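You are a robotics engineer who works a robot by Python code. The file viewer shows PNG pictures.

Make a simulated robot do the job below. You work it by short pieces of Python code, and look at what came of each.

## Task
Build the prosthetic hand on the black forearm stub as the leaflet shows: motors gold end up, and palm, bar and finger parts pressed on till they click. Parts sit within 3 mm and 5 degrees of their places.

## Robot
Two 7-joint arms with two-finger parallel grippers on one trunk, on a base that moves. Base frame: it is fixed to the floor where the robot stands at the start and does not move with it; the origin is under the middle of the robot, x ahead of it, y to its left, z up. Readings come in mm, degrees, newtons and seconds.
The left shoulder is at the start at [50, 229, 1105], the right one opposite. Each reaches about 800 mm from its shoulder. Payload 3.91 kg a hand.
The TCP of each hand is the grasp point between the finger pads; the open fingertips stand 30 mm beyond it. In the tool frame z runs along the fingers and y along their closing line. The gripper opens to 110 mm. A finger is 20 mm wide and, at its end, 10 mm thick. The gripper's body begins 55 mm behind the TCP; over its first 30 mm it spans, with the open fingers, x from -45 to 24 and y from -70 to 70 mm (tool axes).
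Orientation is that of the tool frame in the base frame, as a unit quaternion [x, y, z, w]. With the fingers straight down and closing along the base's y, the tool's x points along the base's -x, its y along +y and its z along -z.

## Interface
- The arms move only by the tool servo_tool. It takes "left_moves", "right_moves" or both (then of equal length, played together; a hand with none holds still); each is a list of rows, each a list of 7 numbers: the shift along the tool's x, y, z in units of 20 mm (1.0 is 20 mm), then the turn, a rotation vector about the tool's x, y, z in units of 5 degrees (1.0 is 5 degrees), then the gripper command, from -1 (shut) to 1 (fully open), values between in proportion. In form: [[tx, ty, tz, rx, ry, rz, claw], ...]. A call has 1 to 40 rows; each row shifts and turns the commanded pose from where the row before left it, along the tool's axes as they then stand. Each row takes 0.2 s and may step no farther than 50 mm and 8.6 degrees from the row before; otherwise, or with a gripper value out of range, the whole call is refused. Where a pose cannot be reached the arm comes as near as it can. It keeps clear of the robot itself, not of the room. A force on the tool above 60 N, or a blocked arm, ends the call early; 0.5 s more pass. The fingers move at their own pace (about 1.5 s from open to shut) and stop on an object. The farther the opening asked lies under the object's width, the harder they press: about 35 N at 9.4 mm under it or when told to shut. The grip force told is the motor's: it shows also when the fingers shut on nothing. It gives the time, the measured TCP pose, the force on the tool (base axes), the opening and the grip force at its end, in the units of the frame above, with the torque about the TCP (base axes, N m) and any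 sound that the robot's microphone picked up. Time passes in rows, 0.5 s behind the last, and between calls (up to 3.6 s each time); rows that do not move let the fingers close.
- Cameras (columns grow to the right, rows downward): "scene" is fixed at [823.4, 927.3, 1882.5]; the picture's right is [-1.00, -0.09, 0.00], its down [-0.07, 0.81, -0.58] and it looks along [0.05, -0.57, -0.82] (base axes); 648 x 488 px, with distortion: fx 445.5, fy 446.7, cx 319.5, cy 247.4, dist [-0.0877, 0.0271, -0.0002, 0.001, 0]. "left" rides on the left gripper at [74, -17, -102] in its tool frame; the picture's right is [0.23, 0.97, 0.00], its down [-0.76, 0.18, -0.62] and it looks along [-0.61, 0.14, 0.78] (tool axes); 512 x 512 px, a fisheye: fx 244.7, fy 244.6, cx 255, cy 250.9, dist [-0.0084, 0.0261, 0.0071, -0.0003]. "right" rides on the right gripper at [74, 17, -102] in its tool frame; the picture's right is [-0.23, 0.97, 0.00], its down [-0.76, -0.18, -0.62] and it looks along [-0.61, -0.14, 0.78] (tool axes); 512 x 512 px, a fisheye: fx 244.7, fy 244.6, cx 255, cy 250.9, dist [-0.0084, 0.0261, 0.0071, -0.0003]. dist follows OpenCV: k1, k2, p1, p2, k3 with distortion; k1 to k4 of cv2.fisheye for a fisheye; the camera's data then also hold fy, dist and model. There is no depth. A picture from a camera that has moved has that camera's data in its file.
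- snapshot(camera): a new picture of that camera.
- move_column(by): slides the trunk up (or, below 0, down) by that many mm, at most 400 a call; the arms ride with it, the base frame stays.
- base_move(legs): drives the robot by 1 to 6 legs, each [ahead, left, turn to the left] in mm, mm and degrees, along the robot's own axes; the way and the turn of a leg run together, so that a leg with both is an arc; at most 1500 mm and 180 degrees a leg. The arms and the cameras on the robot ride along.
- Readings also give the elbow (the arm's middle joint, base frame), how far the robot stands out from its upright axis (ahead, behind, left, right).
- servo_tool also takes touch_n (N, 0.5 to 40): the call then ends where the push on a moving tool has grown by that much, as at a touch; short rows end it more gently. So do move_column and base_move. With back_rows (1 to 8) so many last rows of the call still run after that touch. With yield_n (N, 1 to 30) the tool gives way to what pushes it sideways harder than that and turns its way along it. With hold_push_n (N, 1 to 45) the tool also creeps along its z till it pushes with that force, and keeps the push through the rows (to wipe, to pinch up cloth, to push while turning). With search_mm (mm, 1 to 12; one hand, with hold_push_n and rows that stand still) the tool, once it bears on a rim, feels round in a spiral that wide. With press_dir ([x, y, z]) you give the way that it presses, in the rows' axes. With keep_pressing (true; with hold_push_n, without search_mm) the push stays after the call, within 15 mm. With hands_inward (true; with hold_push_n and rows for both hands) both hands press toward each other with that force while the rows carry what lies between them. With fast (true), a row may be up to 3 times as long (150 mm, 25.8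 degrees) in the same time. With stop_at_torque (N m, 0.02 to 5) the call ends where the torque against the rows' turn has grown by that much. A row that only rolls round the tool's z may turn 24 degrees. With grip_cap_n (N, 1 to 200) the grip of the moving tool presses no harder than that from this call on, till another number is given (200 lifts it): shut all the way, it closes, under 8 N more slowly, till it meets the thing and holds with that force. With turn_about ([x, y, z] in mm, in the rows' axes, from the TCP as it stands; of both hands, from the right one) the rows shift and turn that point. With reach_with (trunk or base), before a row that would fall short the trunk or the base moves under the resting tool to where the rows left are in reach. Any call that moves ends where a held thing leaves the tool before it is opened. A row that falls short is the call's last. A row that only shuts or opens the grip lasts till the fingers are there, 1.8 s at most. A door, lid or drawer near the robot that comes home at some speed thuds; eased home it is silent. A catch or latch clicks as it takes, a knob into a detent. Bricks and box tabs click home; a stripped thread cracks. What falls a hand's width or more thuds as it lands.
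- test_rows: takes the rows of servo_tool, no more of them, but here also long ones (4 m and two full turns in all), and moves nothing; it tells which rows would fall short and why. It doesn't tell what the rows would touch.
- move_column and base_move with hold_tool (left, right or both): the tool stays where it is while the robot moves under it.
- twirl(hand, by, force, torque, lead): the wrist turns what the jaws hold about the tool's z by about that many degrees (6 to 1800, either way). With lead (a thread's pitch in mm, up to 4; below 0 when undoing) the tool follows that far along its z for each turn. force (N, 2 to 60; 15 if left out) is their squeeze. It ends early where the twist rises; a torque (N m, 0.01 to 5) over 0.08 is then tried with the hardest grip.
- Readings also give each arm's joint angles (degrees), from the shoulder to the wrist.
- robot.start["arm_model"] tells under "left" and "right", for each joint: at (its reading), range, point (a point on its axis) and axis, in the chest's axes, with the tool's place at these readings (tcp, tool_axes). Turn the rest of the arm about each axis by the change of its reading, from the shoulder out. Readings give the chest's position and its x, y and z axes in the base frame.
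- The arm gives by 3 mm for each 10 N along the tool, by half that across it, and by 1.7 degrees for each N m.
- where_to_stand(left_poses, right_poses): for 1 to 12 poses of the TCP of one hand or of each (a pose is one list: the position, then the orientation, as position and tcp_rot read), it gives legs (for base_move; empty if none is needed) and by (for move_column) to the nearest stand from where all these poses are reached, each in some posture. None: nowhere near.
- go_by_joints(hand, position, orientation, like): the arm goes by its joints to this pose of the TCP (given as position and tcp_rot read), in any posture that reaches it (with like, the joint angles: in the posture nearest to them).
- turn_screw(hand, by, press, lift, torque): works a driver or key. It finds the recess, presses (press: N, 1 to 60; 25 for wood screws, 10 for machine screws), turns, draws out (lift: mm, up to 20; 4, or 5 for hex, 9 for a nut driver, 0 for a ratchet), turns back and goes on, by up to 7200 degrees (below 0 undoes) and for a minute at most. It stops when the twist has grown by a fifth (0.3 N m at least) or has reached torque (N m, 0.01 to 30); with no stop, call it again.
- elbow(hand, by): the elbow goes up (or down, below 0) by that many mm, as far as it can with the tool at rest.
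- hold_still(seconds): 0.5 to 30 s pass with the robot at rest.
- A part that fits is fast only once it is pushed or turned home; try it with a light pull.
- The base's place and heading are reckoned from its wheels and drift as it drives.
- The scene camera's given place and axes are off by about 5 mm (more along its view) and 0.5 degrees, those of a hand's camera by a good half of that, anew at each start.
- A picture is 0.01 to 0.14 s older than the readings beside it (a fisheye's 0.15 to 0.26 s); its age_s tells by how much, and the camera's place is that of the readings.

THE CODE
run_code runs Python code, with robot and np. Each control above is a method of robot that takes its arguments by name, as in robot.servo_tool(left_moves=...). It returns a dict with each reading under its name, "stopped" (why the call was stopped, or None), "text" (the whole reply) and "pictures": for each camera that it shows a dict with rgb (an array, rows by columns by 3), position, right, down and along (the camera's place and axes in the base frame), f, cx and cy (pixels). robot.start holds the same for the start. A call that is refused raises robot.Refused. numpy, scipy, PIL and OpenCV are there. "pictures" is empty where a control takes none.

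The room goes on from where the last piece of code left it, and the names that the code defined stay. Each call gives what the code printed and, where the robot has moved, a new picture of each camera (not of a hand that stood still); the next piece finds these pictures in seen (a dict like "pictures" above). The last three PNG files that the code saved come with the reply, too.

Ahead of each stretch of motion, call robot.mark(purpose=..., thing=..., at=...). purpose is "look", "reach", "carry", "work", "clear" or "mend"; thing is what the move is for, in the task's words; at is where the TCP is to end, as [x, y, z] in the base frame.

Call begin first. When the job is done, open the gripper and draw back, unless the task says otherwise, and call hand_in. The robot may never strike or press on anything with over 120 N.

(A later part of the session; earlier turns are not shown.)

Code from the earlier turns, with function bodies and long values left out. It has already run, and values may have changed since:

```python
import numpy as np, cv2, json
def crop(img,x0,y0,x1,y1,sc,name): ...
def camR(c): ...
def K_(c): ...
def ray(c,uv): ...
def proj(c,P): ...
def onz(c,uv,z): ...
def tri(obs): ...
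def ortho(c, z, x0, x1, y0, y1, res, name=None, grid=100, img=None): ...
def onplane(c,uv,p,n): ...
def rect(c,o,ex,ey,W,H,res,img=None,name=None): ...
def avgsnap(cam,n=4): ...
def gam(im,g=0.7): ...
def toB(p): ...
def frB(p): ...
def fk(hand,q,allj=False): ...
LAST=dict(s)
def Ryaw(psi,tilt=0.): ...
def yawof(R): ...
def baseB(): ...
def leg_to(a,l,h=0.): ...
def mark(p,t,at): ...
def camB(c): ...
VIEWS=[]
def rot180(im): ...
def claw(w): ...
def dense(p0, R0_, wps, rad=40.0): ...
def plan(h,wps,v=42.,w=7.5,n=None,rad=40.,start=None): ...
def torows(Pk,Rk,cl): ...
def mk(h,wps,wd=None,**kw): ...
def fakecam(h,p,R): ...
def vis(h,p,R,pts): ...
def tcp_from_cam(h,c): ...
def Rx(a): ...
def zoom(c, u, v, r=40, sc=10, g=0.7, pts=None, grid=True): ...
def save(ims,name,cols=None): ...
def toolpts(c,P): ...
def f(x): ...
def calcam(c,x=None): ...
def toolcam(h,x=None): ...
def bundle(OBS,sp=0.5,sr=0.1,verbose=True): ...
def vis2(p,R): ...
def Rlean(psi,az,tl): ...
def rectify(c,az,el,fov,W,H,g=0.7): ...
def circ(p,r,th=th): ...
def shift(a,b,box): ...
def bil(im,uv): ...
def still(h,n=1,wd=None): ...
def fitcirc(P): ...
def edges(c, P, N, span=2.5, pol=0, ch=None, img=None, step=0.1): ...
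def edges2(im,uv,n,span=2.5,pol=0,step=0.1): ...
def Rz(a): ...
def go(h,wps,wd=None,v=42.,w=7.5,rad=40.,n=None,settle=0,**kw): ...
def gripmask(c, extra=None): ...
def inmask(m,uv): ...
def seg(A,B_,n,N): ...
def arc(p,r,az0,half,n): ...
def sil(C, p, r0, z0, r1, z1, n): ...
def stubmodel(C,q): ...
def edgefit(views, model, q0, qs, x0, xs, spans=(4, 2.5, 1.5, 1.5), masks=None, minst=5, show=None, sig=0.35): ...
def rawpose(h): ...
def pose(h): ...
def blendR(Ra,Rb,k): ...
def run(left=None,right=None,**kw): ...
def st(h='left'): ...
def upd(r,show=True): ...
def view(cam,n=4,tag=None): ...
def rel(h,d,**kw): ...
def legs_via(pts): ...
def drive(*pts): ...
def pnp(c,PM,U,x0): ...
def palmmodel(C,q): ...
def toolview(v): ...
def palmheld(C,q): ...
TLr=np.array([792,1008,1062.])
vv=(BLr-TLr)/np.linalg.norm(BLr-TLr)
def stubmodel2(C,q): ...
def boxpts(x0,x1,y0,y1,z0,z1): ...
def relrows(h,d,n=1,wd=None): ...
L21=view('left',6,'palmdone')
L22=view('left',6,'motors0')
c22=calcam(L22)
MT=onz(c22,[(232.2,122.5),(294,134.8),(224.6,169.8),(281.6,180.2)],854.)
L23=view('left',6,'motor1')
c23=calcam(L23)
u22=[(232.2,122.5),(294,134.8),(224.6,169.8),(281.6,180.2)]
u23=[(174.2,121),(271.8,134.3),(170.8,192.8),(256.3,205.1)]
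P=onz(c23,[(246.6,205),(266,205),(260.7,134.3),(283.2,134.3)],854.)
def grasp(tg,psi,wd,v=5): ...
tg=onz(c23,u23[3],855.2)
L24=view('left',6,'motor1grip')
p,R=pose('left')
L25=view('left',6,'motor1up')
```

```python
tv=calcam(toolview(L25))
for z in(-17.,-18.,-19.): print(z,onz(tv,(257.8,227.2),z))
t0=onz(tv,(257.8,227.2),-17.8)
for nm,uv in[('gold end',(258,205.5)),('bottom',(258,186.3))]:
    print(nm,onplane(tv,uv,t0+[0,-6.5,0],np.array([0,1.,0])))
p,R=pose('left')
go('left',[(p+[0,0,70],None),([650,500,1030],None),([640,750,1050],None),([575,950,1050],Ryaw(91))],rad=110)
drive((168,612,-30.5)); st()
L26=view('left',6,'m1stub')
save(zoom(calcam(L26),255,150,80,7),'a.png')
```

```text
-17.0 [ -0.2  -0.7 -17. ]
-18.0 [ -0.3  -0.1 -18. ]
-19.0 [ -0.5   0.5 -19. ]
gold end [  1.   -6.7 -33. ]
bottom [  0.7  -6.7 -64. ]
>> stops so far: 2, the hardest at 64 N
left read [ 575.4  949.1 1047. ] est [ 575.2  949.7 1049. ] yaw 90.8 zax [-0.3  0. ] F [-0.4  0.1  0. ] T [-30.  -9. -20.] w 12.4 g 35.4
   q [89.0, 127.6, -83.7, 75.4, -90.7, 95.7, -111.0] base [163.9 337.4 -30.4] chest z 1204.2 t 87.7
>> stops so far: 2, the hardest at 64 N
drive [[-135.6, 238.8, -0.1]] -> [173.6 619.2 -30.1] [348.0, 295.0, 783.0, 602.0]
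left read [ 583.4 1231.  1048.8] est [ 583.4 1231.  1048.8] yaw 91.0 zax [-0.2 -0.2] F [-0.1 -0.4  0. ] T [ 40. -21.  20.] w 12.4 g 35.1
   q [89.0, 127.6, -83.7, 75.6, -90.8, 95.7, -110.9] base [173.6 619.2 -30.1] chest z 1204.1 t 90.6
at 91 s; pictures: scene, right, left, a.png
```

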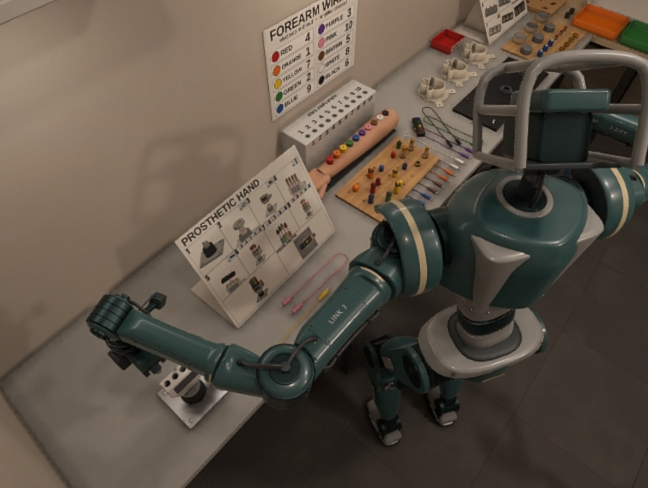

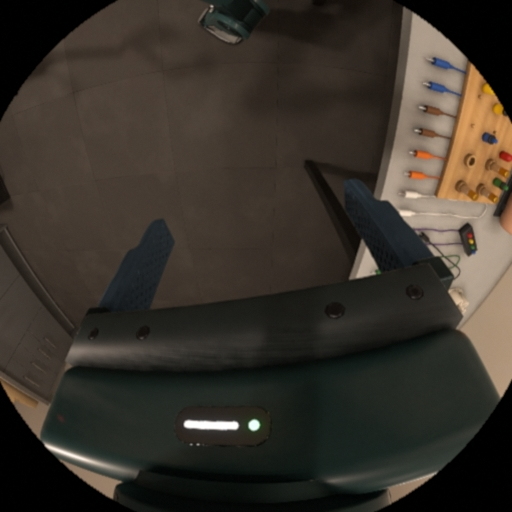

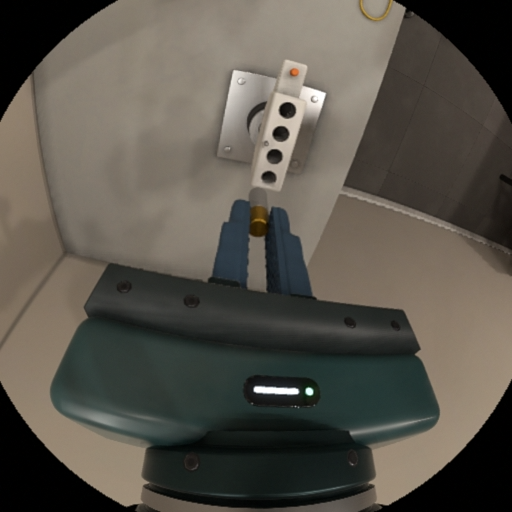

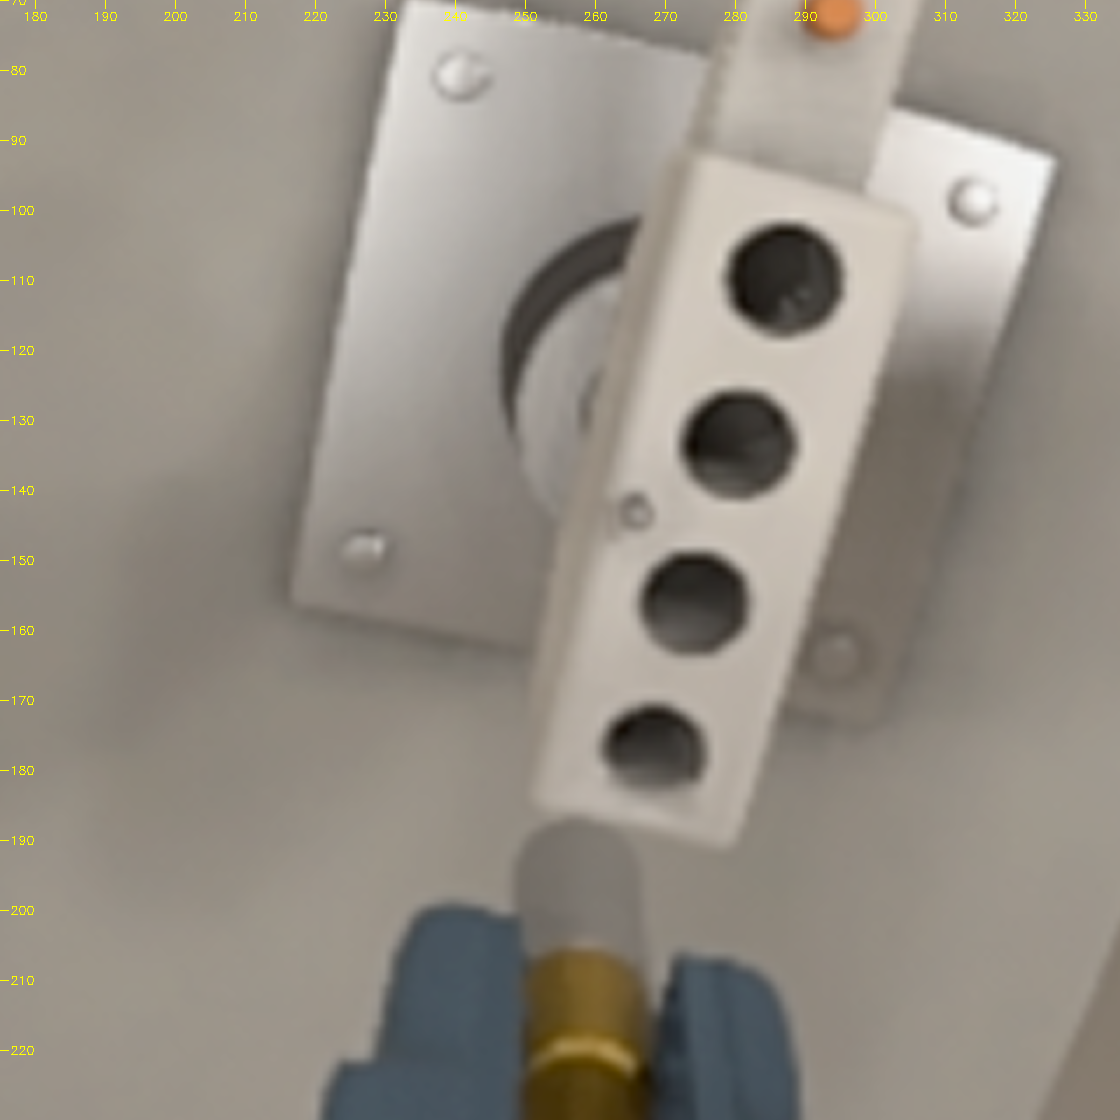

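```python
from scipy import ndimage as ndi
def coarse(v,model,q,x0,mask,rng=30,stp=1.0,cap=14):
    c=calcam(v); im=cv2.GaussianBlur(c['rgb'].astype(np.float32),(0,0),0.9)
    gx=cv2.Sobel(im,cv2.CV_32F,1,0)/8; gy=cv2.Sobel(im,cv2.CV_32F,0,1)/8
    x0=np.array(x0,float); R=Rz(x0[3]); E=model(R.T@(c['position']-x0[:3]),q)
    P=np.vstack([e[0] for e in E])@R.T+x0[:3]; N=np.vstack([e[1] for e in E])@R.T
    d=np.arange(-rng,rng+1e-6,stp); D=np.array([[a,b,0] for a in d for b in d])
    uv=proj(c,P[None]+D[:,None]); n=proj(c,P+0.3*N)-proj(c,P); n/=np.linalg.norm(n,axis=1)[:,None]
    ui=np.clip(np.round(uv),0,511).astype(int); ok=mask[ui[...,1],ui[...,0]]
    g=np.linalg.norm(gx[ui[...,1],ui[...,0]]*n[None,:,0,None]+gy[ui[...,1],ui[...,0]]*n[None,:,1,None],axis=2)/1.732
    sc=(np.minimum(g,cap)*ok).mean(1); k=sc.argmax(); far=np.linalg.norm(D-D[k],axis=1)>6
    x=x0.copy(); x[:3]+=D[k]; return x,(round(float(sc[k]),1),round(float(sc[far].max()),1) if far.any() else 0)
def cylhull(r,z0,z1,x=0,y=0): return np.r_[circ([x,y,z0],r),circ([x,y,z1],r)]
motorhull=[cylhull(7.5,17,66)]
PQ=np.array([14.3,45.5,7.35,22,-69,-22.1,3.89])
def findpalm(v,x0,hull,rng=30,show=None,zs=1.5):
    m=gripmask(v,hull); x,sc=coarse(v,palmmodel,PQ,x0,m,rng) if rng else (np.array(x0,float),None)
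    _,X,info=edgefit([v],palmmodel,PQ,[1e-3]*7,[x],[3,3,zs,1.5,.15,.15],masks=[m],spans=(2.5,1.5,1.5),show=show)
    print('palm',np.round(X[0],2).tolist(),sc,info['n'],info['med'],info['inl']); return X[0]
XP=findpalm(L21,[573.3,1200,936,1.2,0,0],None,5)
XP=findpalm(L26,[573,1200,936,1.2,0,0],motorhull,show='a.png')
def hole(X,k): return X[:3]+Rz(X[3])@np.array([0,(k-1.5)*22,0])
tg=hole(XP,3)+[0.3,0.2,64+10]
go('left',[(tg+[0,0,15],Ryaw(90+XP[3])),(tg,Ryaw(90+XP[3]))],v=14,rad=10,settle=2)
L27=view('left',6,'m1pre'); XP=findpalm(L27,XP,motorhull,5,show='b.png')
print(hole(XP,3)-pose('left')[0])
```

```text
palm [572.22, 1201.1, 936.31, 1.02, -0.07, -0.06] (12.1, 6.2) [124] [0.19] [0.88]
palm [572.1, 1199.91, 937.53, 1.62, 0.02, -0.08] (12.6, 9.8) [119] [0.16] [0.97]
>> stops so far: 2, the hardest at 64 N
left read [ 572.5 1234.  1009.8] est [ 571.8 1233.4 1010.9] yaw 91.4 zax [-0.3 -0.1] F [ 0.2 -0.4 -0.7] T [-14.   2.  10.] w 12.4 g 35.0
   q [91.1, 129.7, -90.8, 77.1, -90.8, 90.2, -110.9] base [173.7 619.6 -30.1] chest z 1204.1 t 91.8
palm [572.52, 1200.77, 937.56, 1.39, 0.11, -0.13] (10.5, 3.3) [103] [0.18] [0.97]
[ -0.1   0.3 -73.4]
at 92 s; pictures: scene, left, a.png, b.png
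```

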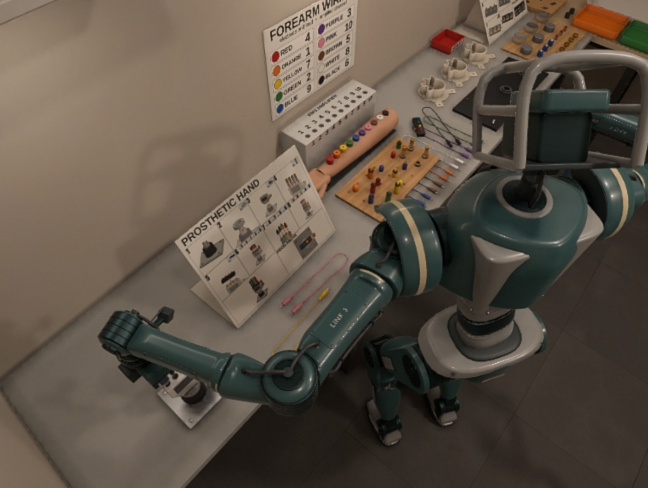

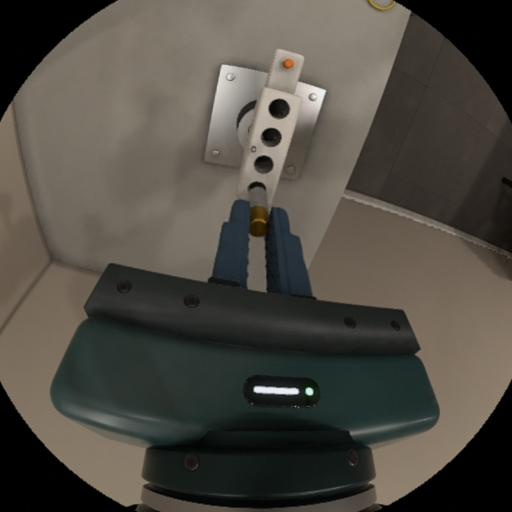

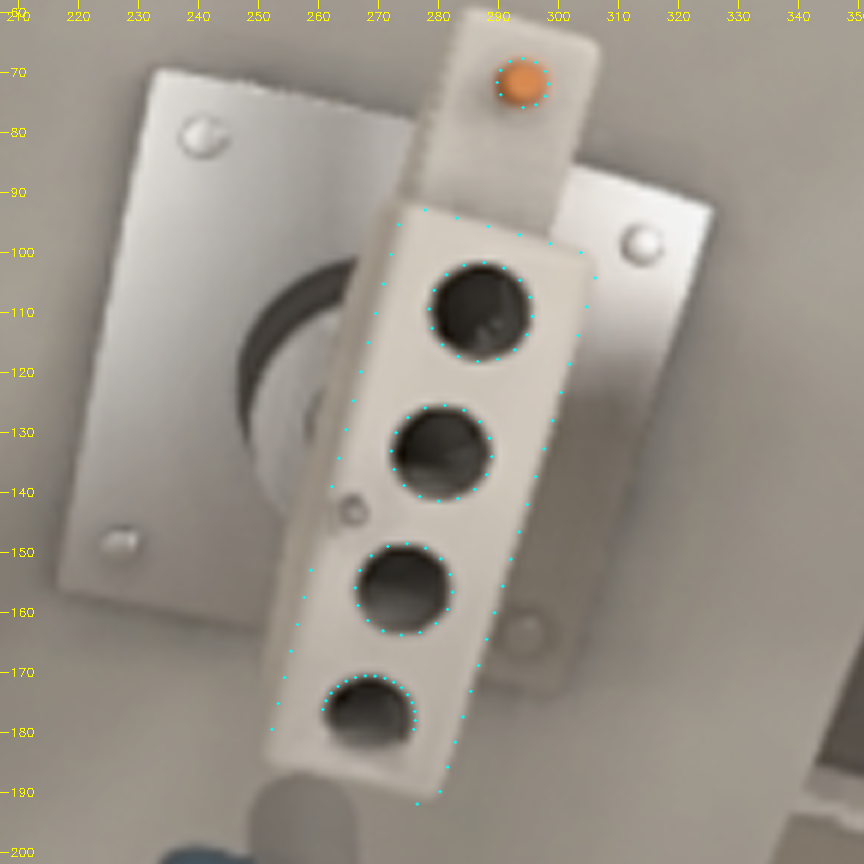

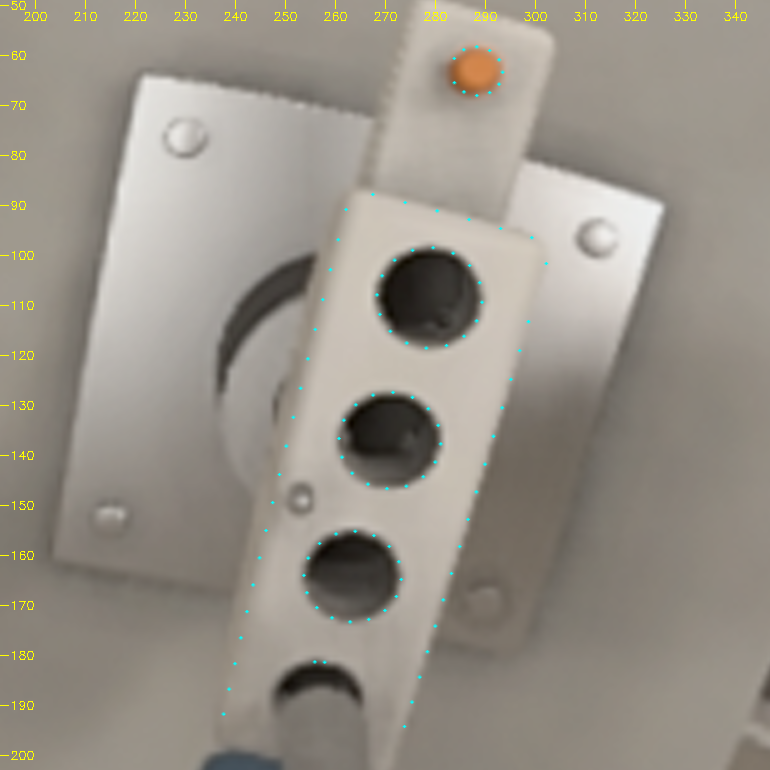

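```python
tg=hole(XP,3)+[0.3,0.2,0]; p,R=pose('left')
go('left',[([tg[0],tg[1],p[2]-5],None),(tg+[0,0,33.5],None)],v=5,rad=2,touch_n=4)
```

```text
>> stops so far: 2, the hardest at 64 N
left read [ 570.9 1233.6  969.3] est [ 571.6 1233.8  970.4] yaw 91.4 zax [-0.3 -0.1] F [ 0.2 -0.3 -0.6] T [-8. -6.  0.] w 12.4 g 35.1
   q [94.7, 129.5, -97.9, 76.3, -92.0, 85.5, -111.2] base [173.7 619.6 -30.1] chest z 1204.0 t 94.1
at 94 s; pictures: scene, left
```

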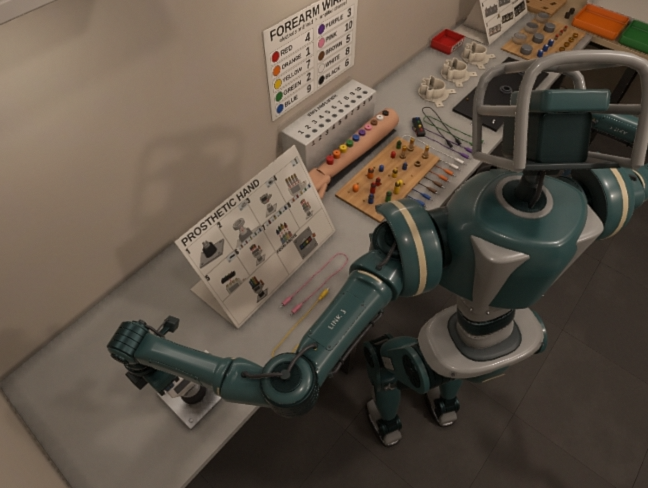

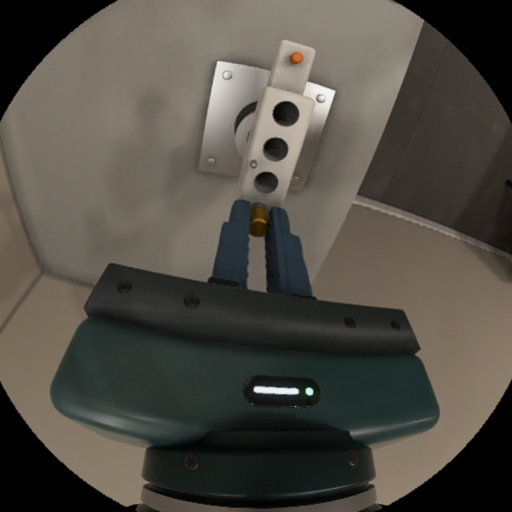

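```python
mark('clear','motor',[572,1234,1030])
run(still('left',1,28)); st()
L28=view('left',6,'m1rel'); XP=findpalm(L28,XP,None,3)
c=calcam(L28); h3=hole(XP,3)
save(zoom(c,258,205,30,14,pts=np.r_[proj(c,circ(h3,7.35)),proj(c,circ(h3+[0,0,4],6.6))]),'a.png')
```

```text
>> stops so far: 2, the hardest at 64 N
left read [ 570.9 1233.6  969.3] est [ 571.5 1233.8  970.3] yaw 91.4 zax [-0.3 -0.1] F [ 0.  -0.6 -0.3] T [22.  3. 20.] w 28.3 g 0.0
   q [94.8, 129.5, -97.9, 76.3, -92.0, 85.5, -111.2] base [173.7 619.6 -30.1] chest z 1204.0 t 94.7
palm [572.2, 1200.35, 936.17, 1.32, 0.08, -0.14] (10.9, 0) [110] [0.13] [0.94]
at 95 s; pictures: scene, left, a.png
```

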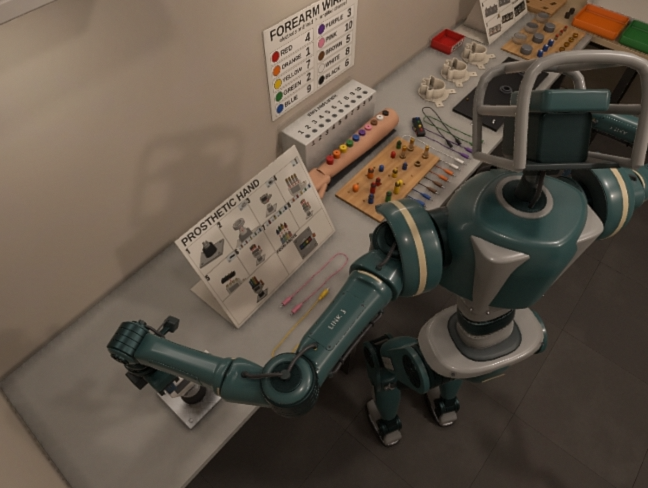

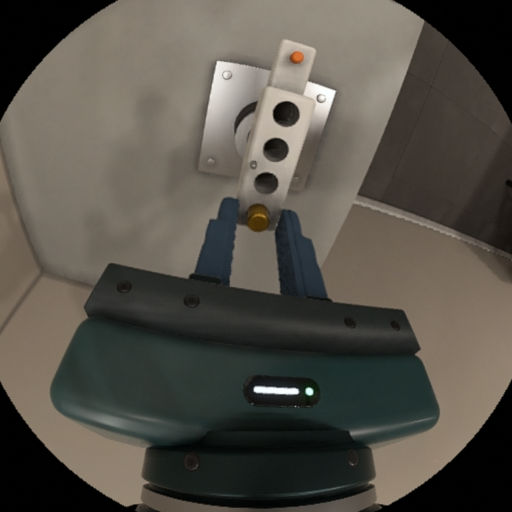

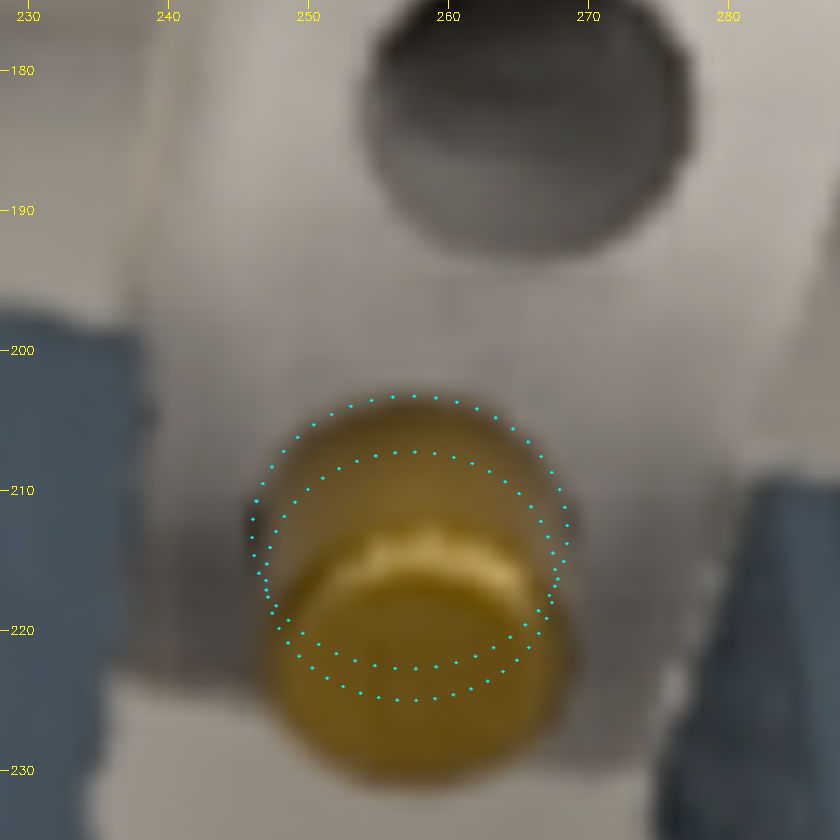

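```python
for z in (8,9,10,11): print(z,onz(c,(258,222.4),h3[2]+z)-h3)
cL=calcam(VIEWS[[i for i,v in enumerate(VIEWS) if v.get('tag')=='palm0'][0]])
rect(cL,TLr+[0,10,0],np.array([0,-1.,0]),vv,260,310,0.25,img=gam(cL['rgb']),name='a.png');
```

```text
8 [-0.9  1.9  8. ]
9 [-0.8  1.3  9. ]
10 [-0.6  0.7 10. ]
11 [-0.4  0.1 11. ]
at 95 s; pictures: a.png
```

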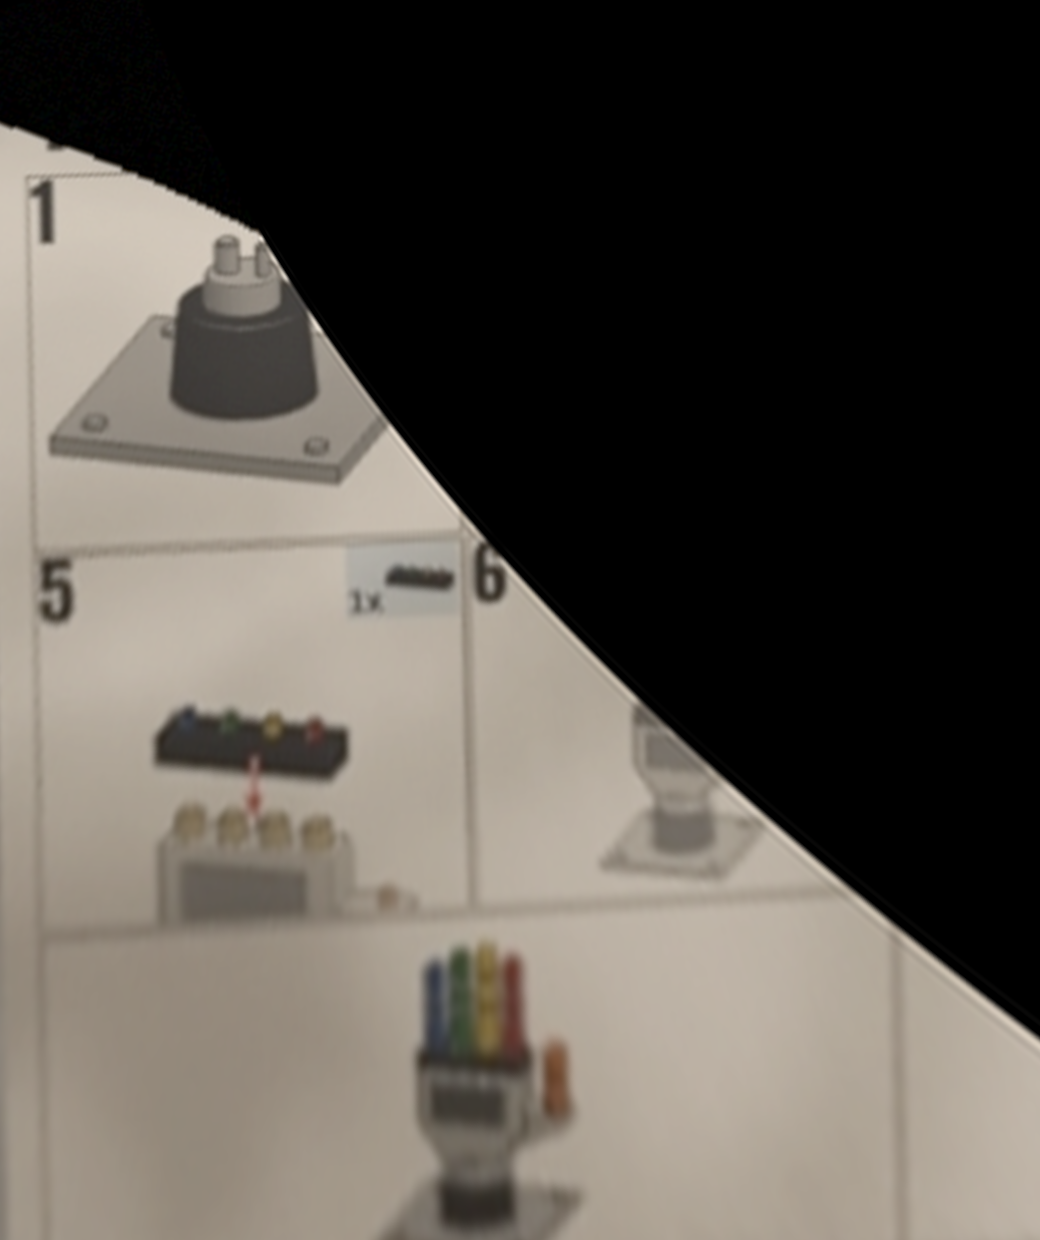

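```python
def topcirc(C,q): return [arc([0,0,0],q[0],0,np.pi*23/24,24)]
def findmotor(v,x0,rng,show=None):
    m=gripmask(v); x,sc=coarse(v,topcirc,[6.4],np.r_[x0[:2],855.2,0,0,0],m,rng,cap=25)
    q,X,info=edgefit([v],topcirc,[6.5],[0.4],[x],[3,3,0.01,.01,.01,.01],masks=[m],spans=(2,1.5),show=show)
    print('motor',np.round(X[0][:3],2).tolist(),'r',round(q[0],2),sc,info['n'],info['med'],info['inl']); return X[0][:3]
print(findmotor(L23,[616,193],20), findmotor(L22,[676,196],20))
def to_board(tg,stand,wd,lift=45,z=965,psi=90,thing='motor'):
    # lift clear, swing right, then side-step so that the hand ends above tg
    p,R=pose('left'); b=baseB(); sh=np.zeros(3) if stand is None else np.array([stand[0]-b[0],stand[1]-b[1],0])
    end=np.array([tg[0],tg[1],z])-sh; zt=max(p[2]+lift+10,1030)
    mark('reach',thing,tg)
    wps=[(p+[0,0,lift],None),([p[0]+25,p[1]-130,zt],None),([655,800,1040],None)]
    if end[1]<520: wps+=[([min(end[0],680),max(end[1]+40,min(560,end[1]+130)),1020],None)]
    wps+=[(end,Ryaw(psi))]
    rows=mk('left',wps,wd,rad=90)
    t=robot.test_rows(left_moves=rows)['text']
    if 'short' in t: raise RuntimeError(t)
    run(rows+(still('left',2,wd) if stand is None else [])); st()
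    if stand is not None: drive(stand); st()
    return view('left',4,'board')
M=[np.array([678.2,145.3,873]),np.array([618.4,142.6,873]),np.array([676.1,195.3,873])]
v=to_board(M[2],(168,380,-30.2),30)
tg=findmotor(v,M[2],22,'a.png')
```

```text
motor [615.91, 193.44, 855.2] r 6.47 (10.2, 6.3) [22] [0.21] [0.91]
motor [675.27, 195.93, 855.2] r 5.66 (14.7, 12.3) [24] [0.11] [1.0]
[615.9 193.4 855.2] [675.3 195.9 855.2]
>> stops so far: 2, the hardest at 64 N
left read [679.3 436.4 963.8] est [680.9 435.4 964.6] yaw 90.1 zax [0. 0.] F [0.2 0.3 0. ] T [-19. -26. -60.] w 30.4 g 0.0
   q [83.5, 22.7, -89.5, 78.1, -95.4, 86.8, -4.3] base [173.7 619.6 -30.1] chest z 1206.3 t 99.6
>> stops so far: 2, the hardest at 64 N
drive [[115.5, -210.1, -0.1]] -> [169.3 380.5 -30.2] [605.0, 295.0, 393.0, 601.0]
left read [673.1 195.7 964.5] est [673.1 195.7 964.5] yaw 90.1 zax [-0.1 -0.1] F [-0.7  0.1 -0.2] T [23. 53. 10.] w 30.4 g 0.0
   q [83.6, 22.8, -89.5, 78.2, -95.4, 86.7, -4.2] base [169.3 380.5 -30.2] chest z 1206.5 t 102.1
motor [676.69, 198.65, 855.2] r 5.8 (11.2, 8.1) [23] [0.09] [0.96]
at 102 s; pictures: scene, right, left, a.png
```

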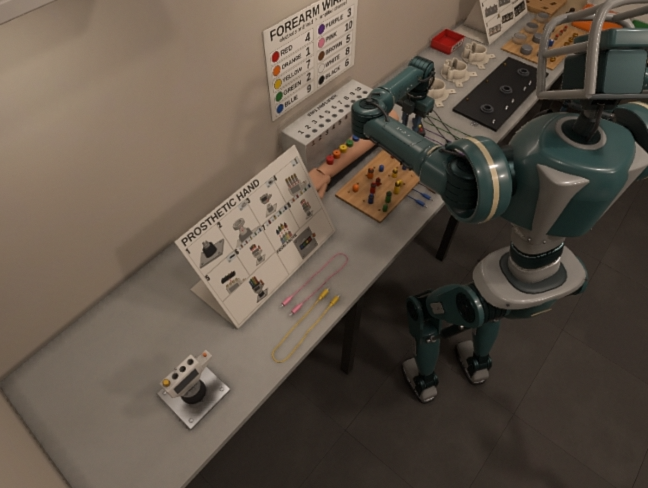

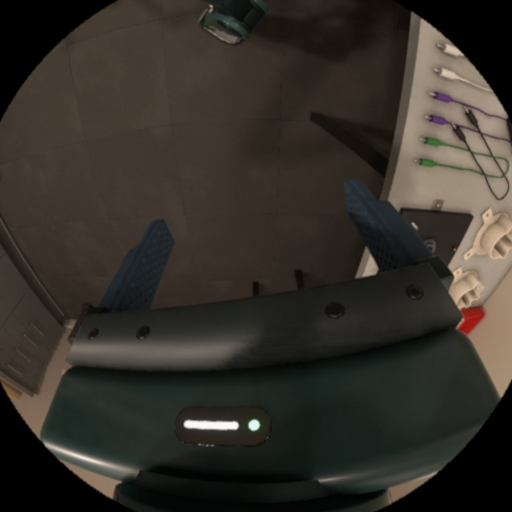

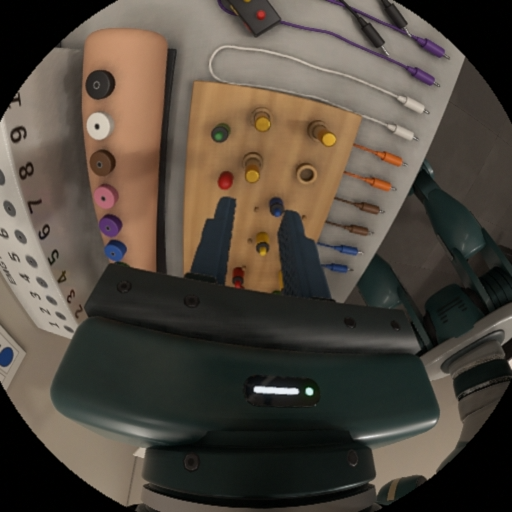

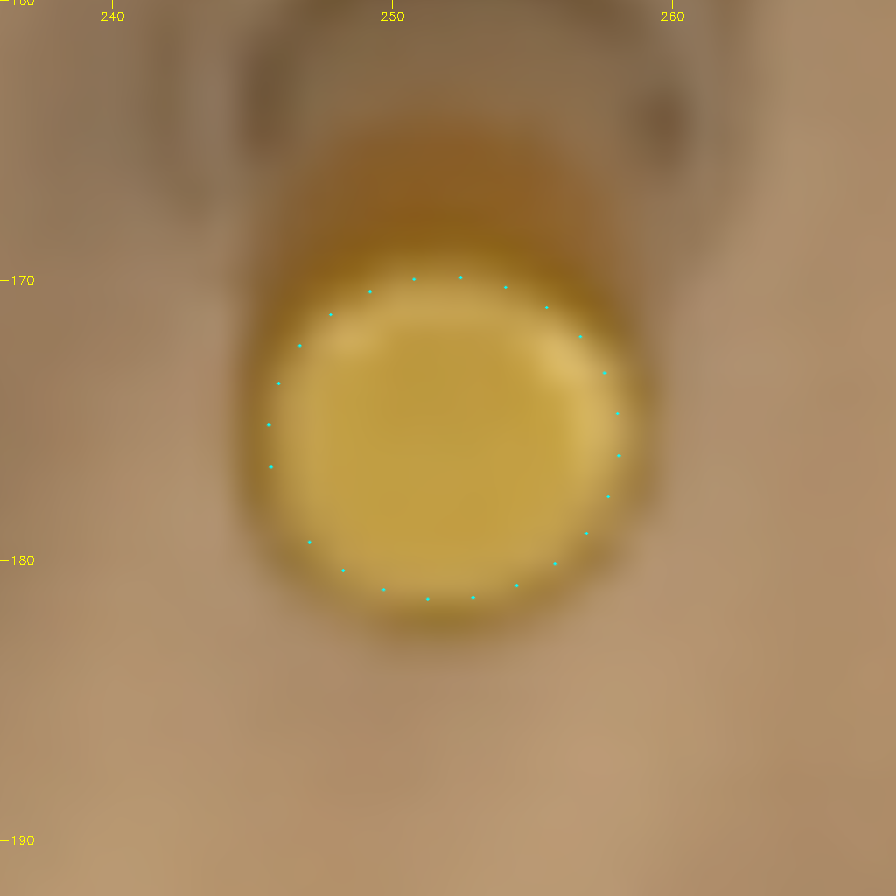

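```python
def motorheld(C,q):
    L,r_=q; o,az,h=sil(C,[0,0],r_,-L,r_,0,8)
    return [arc([0,0,-L],r_-0.2,az,1.1,14),arc([0,0,0],r_-0.2,az+np.pi,0.9,14),arc([0,0,-15.2],r_,az,0.9,10)]
allmask=np.ones((512,512),bool)
def heldmotor(v,z=-17.9,show=None):
    _,X,info=edgefit([toolview(v)],motorheld,[46.2,6.6],[1e-3]*2,[[0,0,z,0,0,0]],[.3,2,.4,.01,.3,.2],masks=[allmask],spans=(3,1.5,1.5),show=show)
    print('held',np.round(X[0],2).tolist(),info['n'],info['med'],info['inl']); return X[0]
heldmotor(L26); heldmotor(L27)
def to_stub(stand,z,up=22,tl=1233,thing='motor',psi=91.3):
    p,R=pose('left'); b=baseB(); sh=np.zeros(3) if stand is None else np.array([stand[0]-b[0],stand[1]-b[1],0])
    end=np.array([XP[0],tl,z])-sh
    mark('carry',thing,[XP[0],tl,z-60])
    r1=mk('left',[(p+[0,0,up],None)],v=9)
    s0=(p+[0,0,up],R); l1=min(p[1]+250,620)
    wps=[(p+[0,0,up+55],None),([min(p[0],660),l1,max(1020,z-40)],None),([645,780,z+5],None)]
    if end[1]>1100: wps+=[([end[0]+25,end[1]-170,z+8],None)]
    wps+=[(end,Ryaw(psi))]
    r2=mk('left',wps,rad=100,start=s0); rows=r1+r2+(still('left',2) if stand is None else [])
    t=robot.test_rows(left_moves=rows)['text']
    if 'short' in t: raise RuntimeError(t)
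    run(rows); st()
    if stand is not None: drive(stand); st()
    return view('left',6,'stub')
def pickmotor(tg):
    go('left',[([tg[0],tg[1],925],Ryaw(90)),([tg[0],tg[1],900],Ryaw(90))],30,v=18,rad=20,settle=2)
    v=view('left',6,'motorpre'); tg=findmotor(v,tg,4); grasp(tg+[0,-0.4,18],90,28)
    if not 11.5<LAST['left_width']<13.6: raise RuntimeError('grip')
    return tg
tg=pickmotor(tg)
v=to_stub((168,600,-30.2),1052,tl=1215)
HX=heldmotor(v,show='b.png')
XP=findpalm(v,XP,motorhull,22,show='a.png')
```

```text
held [-0.2, -0.25, -17.28, -0.0, -0.28, 0.16] [37] [0.28] [0.97]
held [-0.19, -0.32, -17.2, -0.0, -0.35, 0.06] [36] [0.32] [0.94]
>> stops so far: 2, the hardest at 64 N
left read [677.3 198.9 900.5] est [676.9 198.7 900.2] yaw 90.1 zax [-0.1 -0.1] F [-0.1  0.3 -0.3] T [ 13.  34. -20.] w 30.4 g 0.1
   q [77.7, 21.9, -92.1, 74.5, -99.3, 80.4, -6.2] base [169.4 380.1 -30.2] chest z 1205.8 t 103.8
motor [676.42, 199.1, 855.2] r 6.48 (9.7, 2.1) [23] [0.19] [0.87]
>> stops so far: 2, the hardest at 64 N
left read [675.6 197.  873.3] est [676.1 198.1 873.2] yaw 90.1 zax [-0.1 -0.1] F [0.8 0.1 0.2] T [14. -2.  0.] w 28.7 g 0.0
   q [75.3, 20.9, -93.1, 72.3, -100.8, 77.9, -6.8] base [169.4 380.1 -30.2] chest z 1205.8 t 105.6
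>> stops so far: 2, the hardest at 64 N
left read [675.6 196.9 873.2] est [676.1 198.  873.2] yaw 90.1 zax [ 0.  -0.2] F [0.7 0.7 0.1] T [-20.  10. -30.] w 12.2 g 34.6
   q [75.3, 20.9, -93.1, 72.3, -100.8, 77.9, -6.8] base [169.4 380.1 -30.2] chest z 1205.8 t 106.4
>> stops so far: 2, the hardest at 64 N
left read [ 574.4  995.6 1051.4] est [ 573.9  995.3 1051.8] yaw 91.4 zax [0.3 0.1] F [ 0.1 -0.   0. ] T [-14.   2. -10.] w 12.2 g 34.8
   q [88.9, 127.7, -83.1, 74.7, -91.0, 95.8, -111.6] base [169.4 380.1 -30.2] chest z 1205.6 t 112.3
>> stops so far: 2, the hardest at 64 N
drive [[-111.8, 189.4, 0.0]] -> [163.4 597.1 -30. ] [347.0, 295.0, 787.0, 602.0]
left read [ 570.7 1217.4 1052.3] est [ 570.7 1217.4 1052.3] yaw 91.4 zax [0.1 0.1] F [ 0.4 -0.3 -0.5] T [-21. -40.   0.] w 12.2 g 35.5
   q [88.9, 127.7, -83.1, 74.8, -91.0, 95.8, -111.5] base [163.4 597.1 -30. ] chest z 1206.0 t 114.8
held [-0.04, -0.3, -17.23, 0.0, -0.39, -0.13] [37] [0.29] [0.86]
palm [570.16, 1202.62, 935.56, 1.39, 0.09, -0.21] (11.8, 9.5) [108] [0.2] [0.97]
at 115 s; pictures: scene, right, left, b.png, a.png
```

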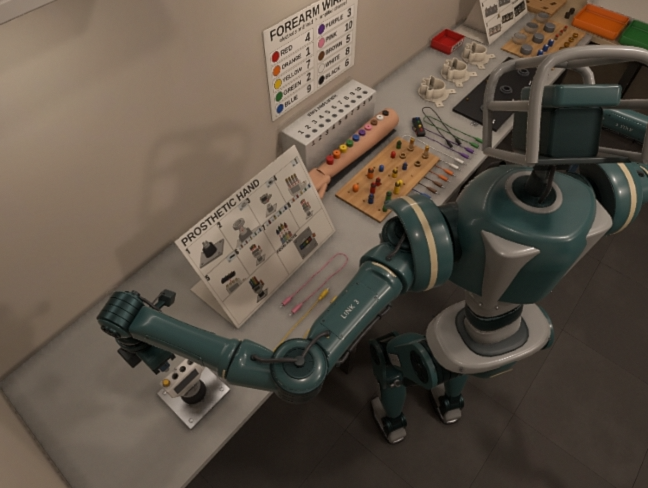

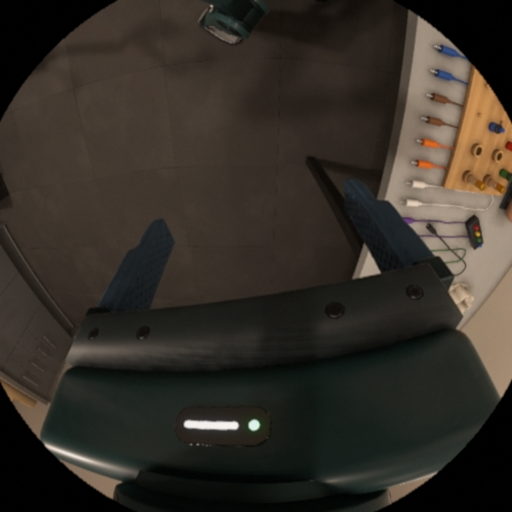

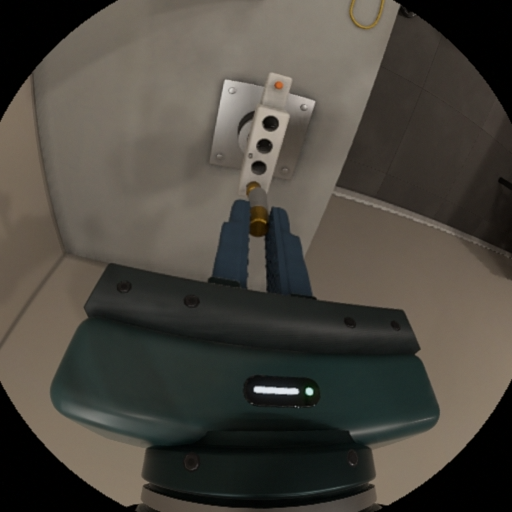

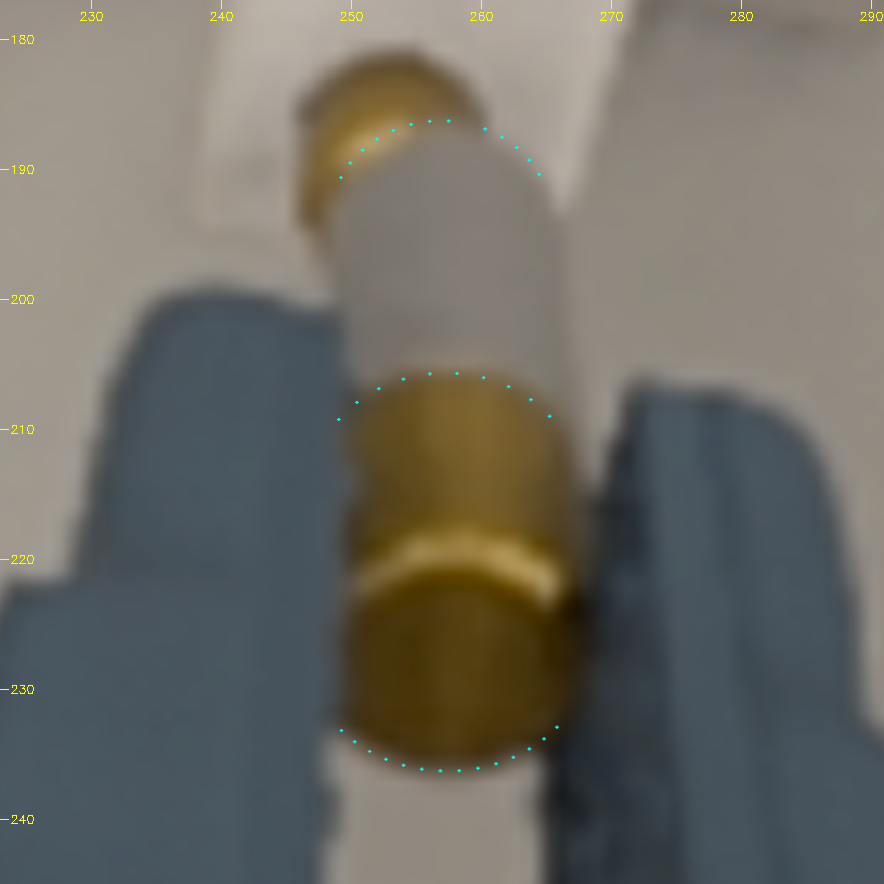

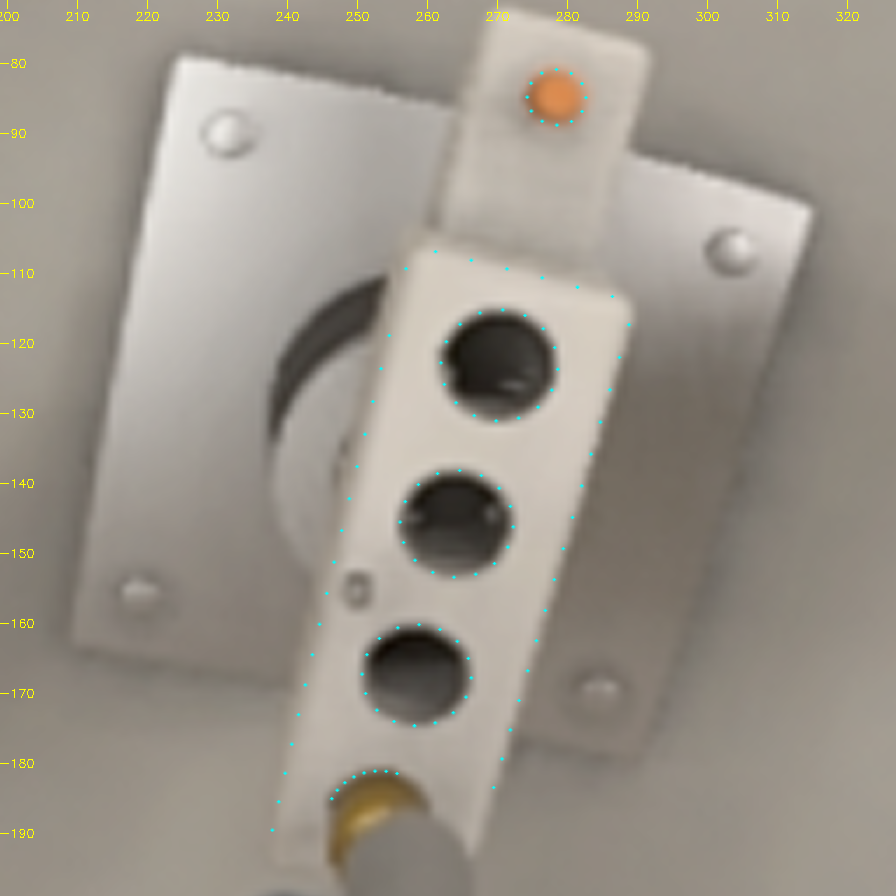

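```python
def putmotor(k,HX,clear):
    global XP
    off=np.array([0.2-0*HX[0],-HX[1]+0.15,0])
    tg=hole(XP,k)+off+[0,0,64+10]; Rt=Ryaw(90+XP[3])
    go('left',[(tg+[0,0,15],Rt),(tg,Rt)],v=14,rad=10,settle=2)
    v=view('left',6,'mpre'); XP=findpalm(v,XP,motorhull,4,show='a.png')
    tg=hole(XP,k)+off; p,R=pose('left'); print('corr',tg-p)
    if np.linalg.norm((tg-p)[:2])>3: raise RuntimeError('large correction')
    go('left',[([tg[0],tg[1],p[2]-5],None),(tg+[0,0,30+clear],None)],v=5,rad=2,touch_n=4)
    if LAST['stopped'] is not None: raise RuntimeError('touch')
    mark('clear','motor',tg+[0,0,90])
    run(still('left',1,28)); st()
    v=view('left',6,'mrel'); c=calcam(v); XP=findpalm(v,XP,None,0)
    save(zoom(c,258,205,45,10,pts=np.vstack([proj(c,circ(hole(XP,j)+[0,0,11],6.6)) for j in range(k,4)])),'b.png')
putmotor(2,HX,8.5)
```

```text
>> stops so far: 2, the hardest at 64 N
left read [ 569.1 1213.5 1008.2] est [ 569.8 1213.9 1009.1] yaw 91.4 zax [0.1 0.1] F [0.4 0.3 0.1] T [ 34. -13.   0.] w 12.2 g 34.2
   q [91.4, 128.7, -91.2, 76.6, -90.8, 89.5, -110.6] base [163.4 597.5 -30. ] chest z 1206.1 t 116.3
palm [570.76, 1202.32, 936.53, 1.33, 0.14, -0.22] (8.6, 1.7) [75] [0.19] [0.99]
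corr [  0.9  -0.1 -72.6]
>> stops so far: 2, the hardest at 64 N
left read [ 570.8 1214.7  976.8] est [ 570.8 1214.1  975.6] yaw 91.4 zax [ 0.1 -0.3] F [-0.4 -3.9  0.3] T [-100.    2.   30.] w 12.2 g 35.0
   q [93.6, 128.0, -96.7, 75.4, -90.9, 85.6, -111.0] base [163.4 597.5 -30. ] chest z 1203.1 t 118.5
>> stops so far: 2, the hardest at 64 N
left read [ 571.7 1215.   976.1] est [ 570.9 1214.2  975.7] yaw 91.4 zax [ 0.1 -0.3] F [-0.5 -0.5  0.9] T [-20.  10.  10.] w 28.7 g 0.0
   q [93.6, 128.0, -96.8, 75.3, -90.9, 85.6, -111.1] base [163.4 597.5 -30. ] chest z 1203.1 t 119.2
palm [570.53, 1200.76, 936.6, 1.28, 0.17, -0.21] None [97] [0.19] [0.93]
at 119 s; pictures: scene, left, a.png, b.png
```

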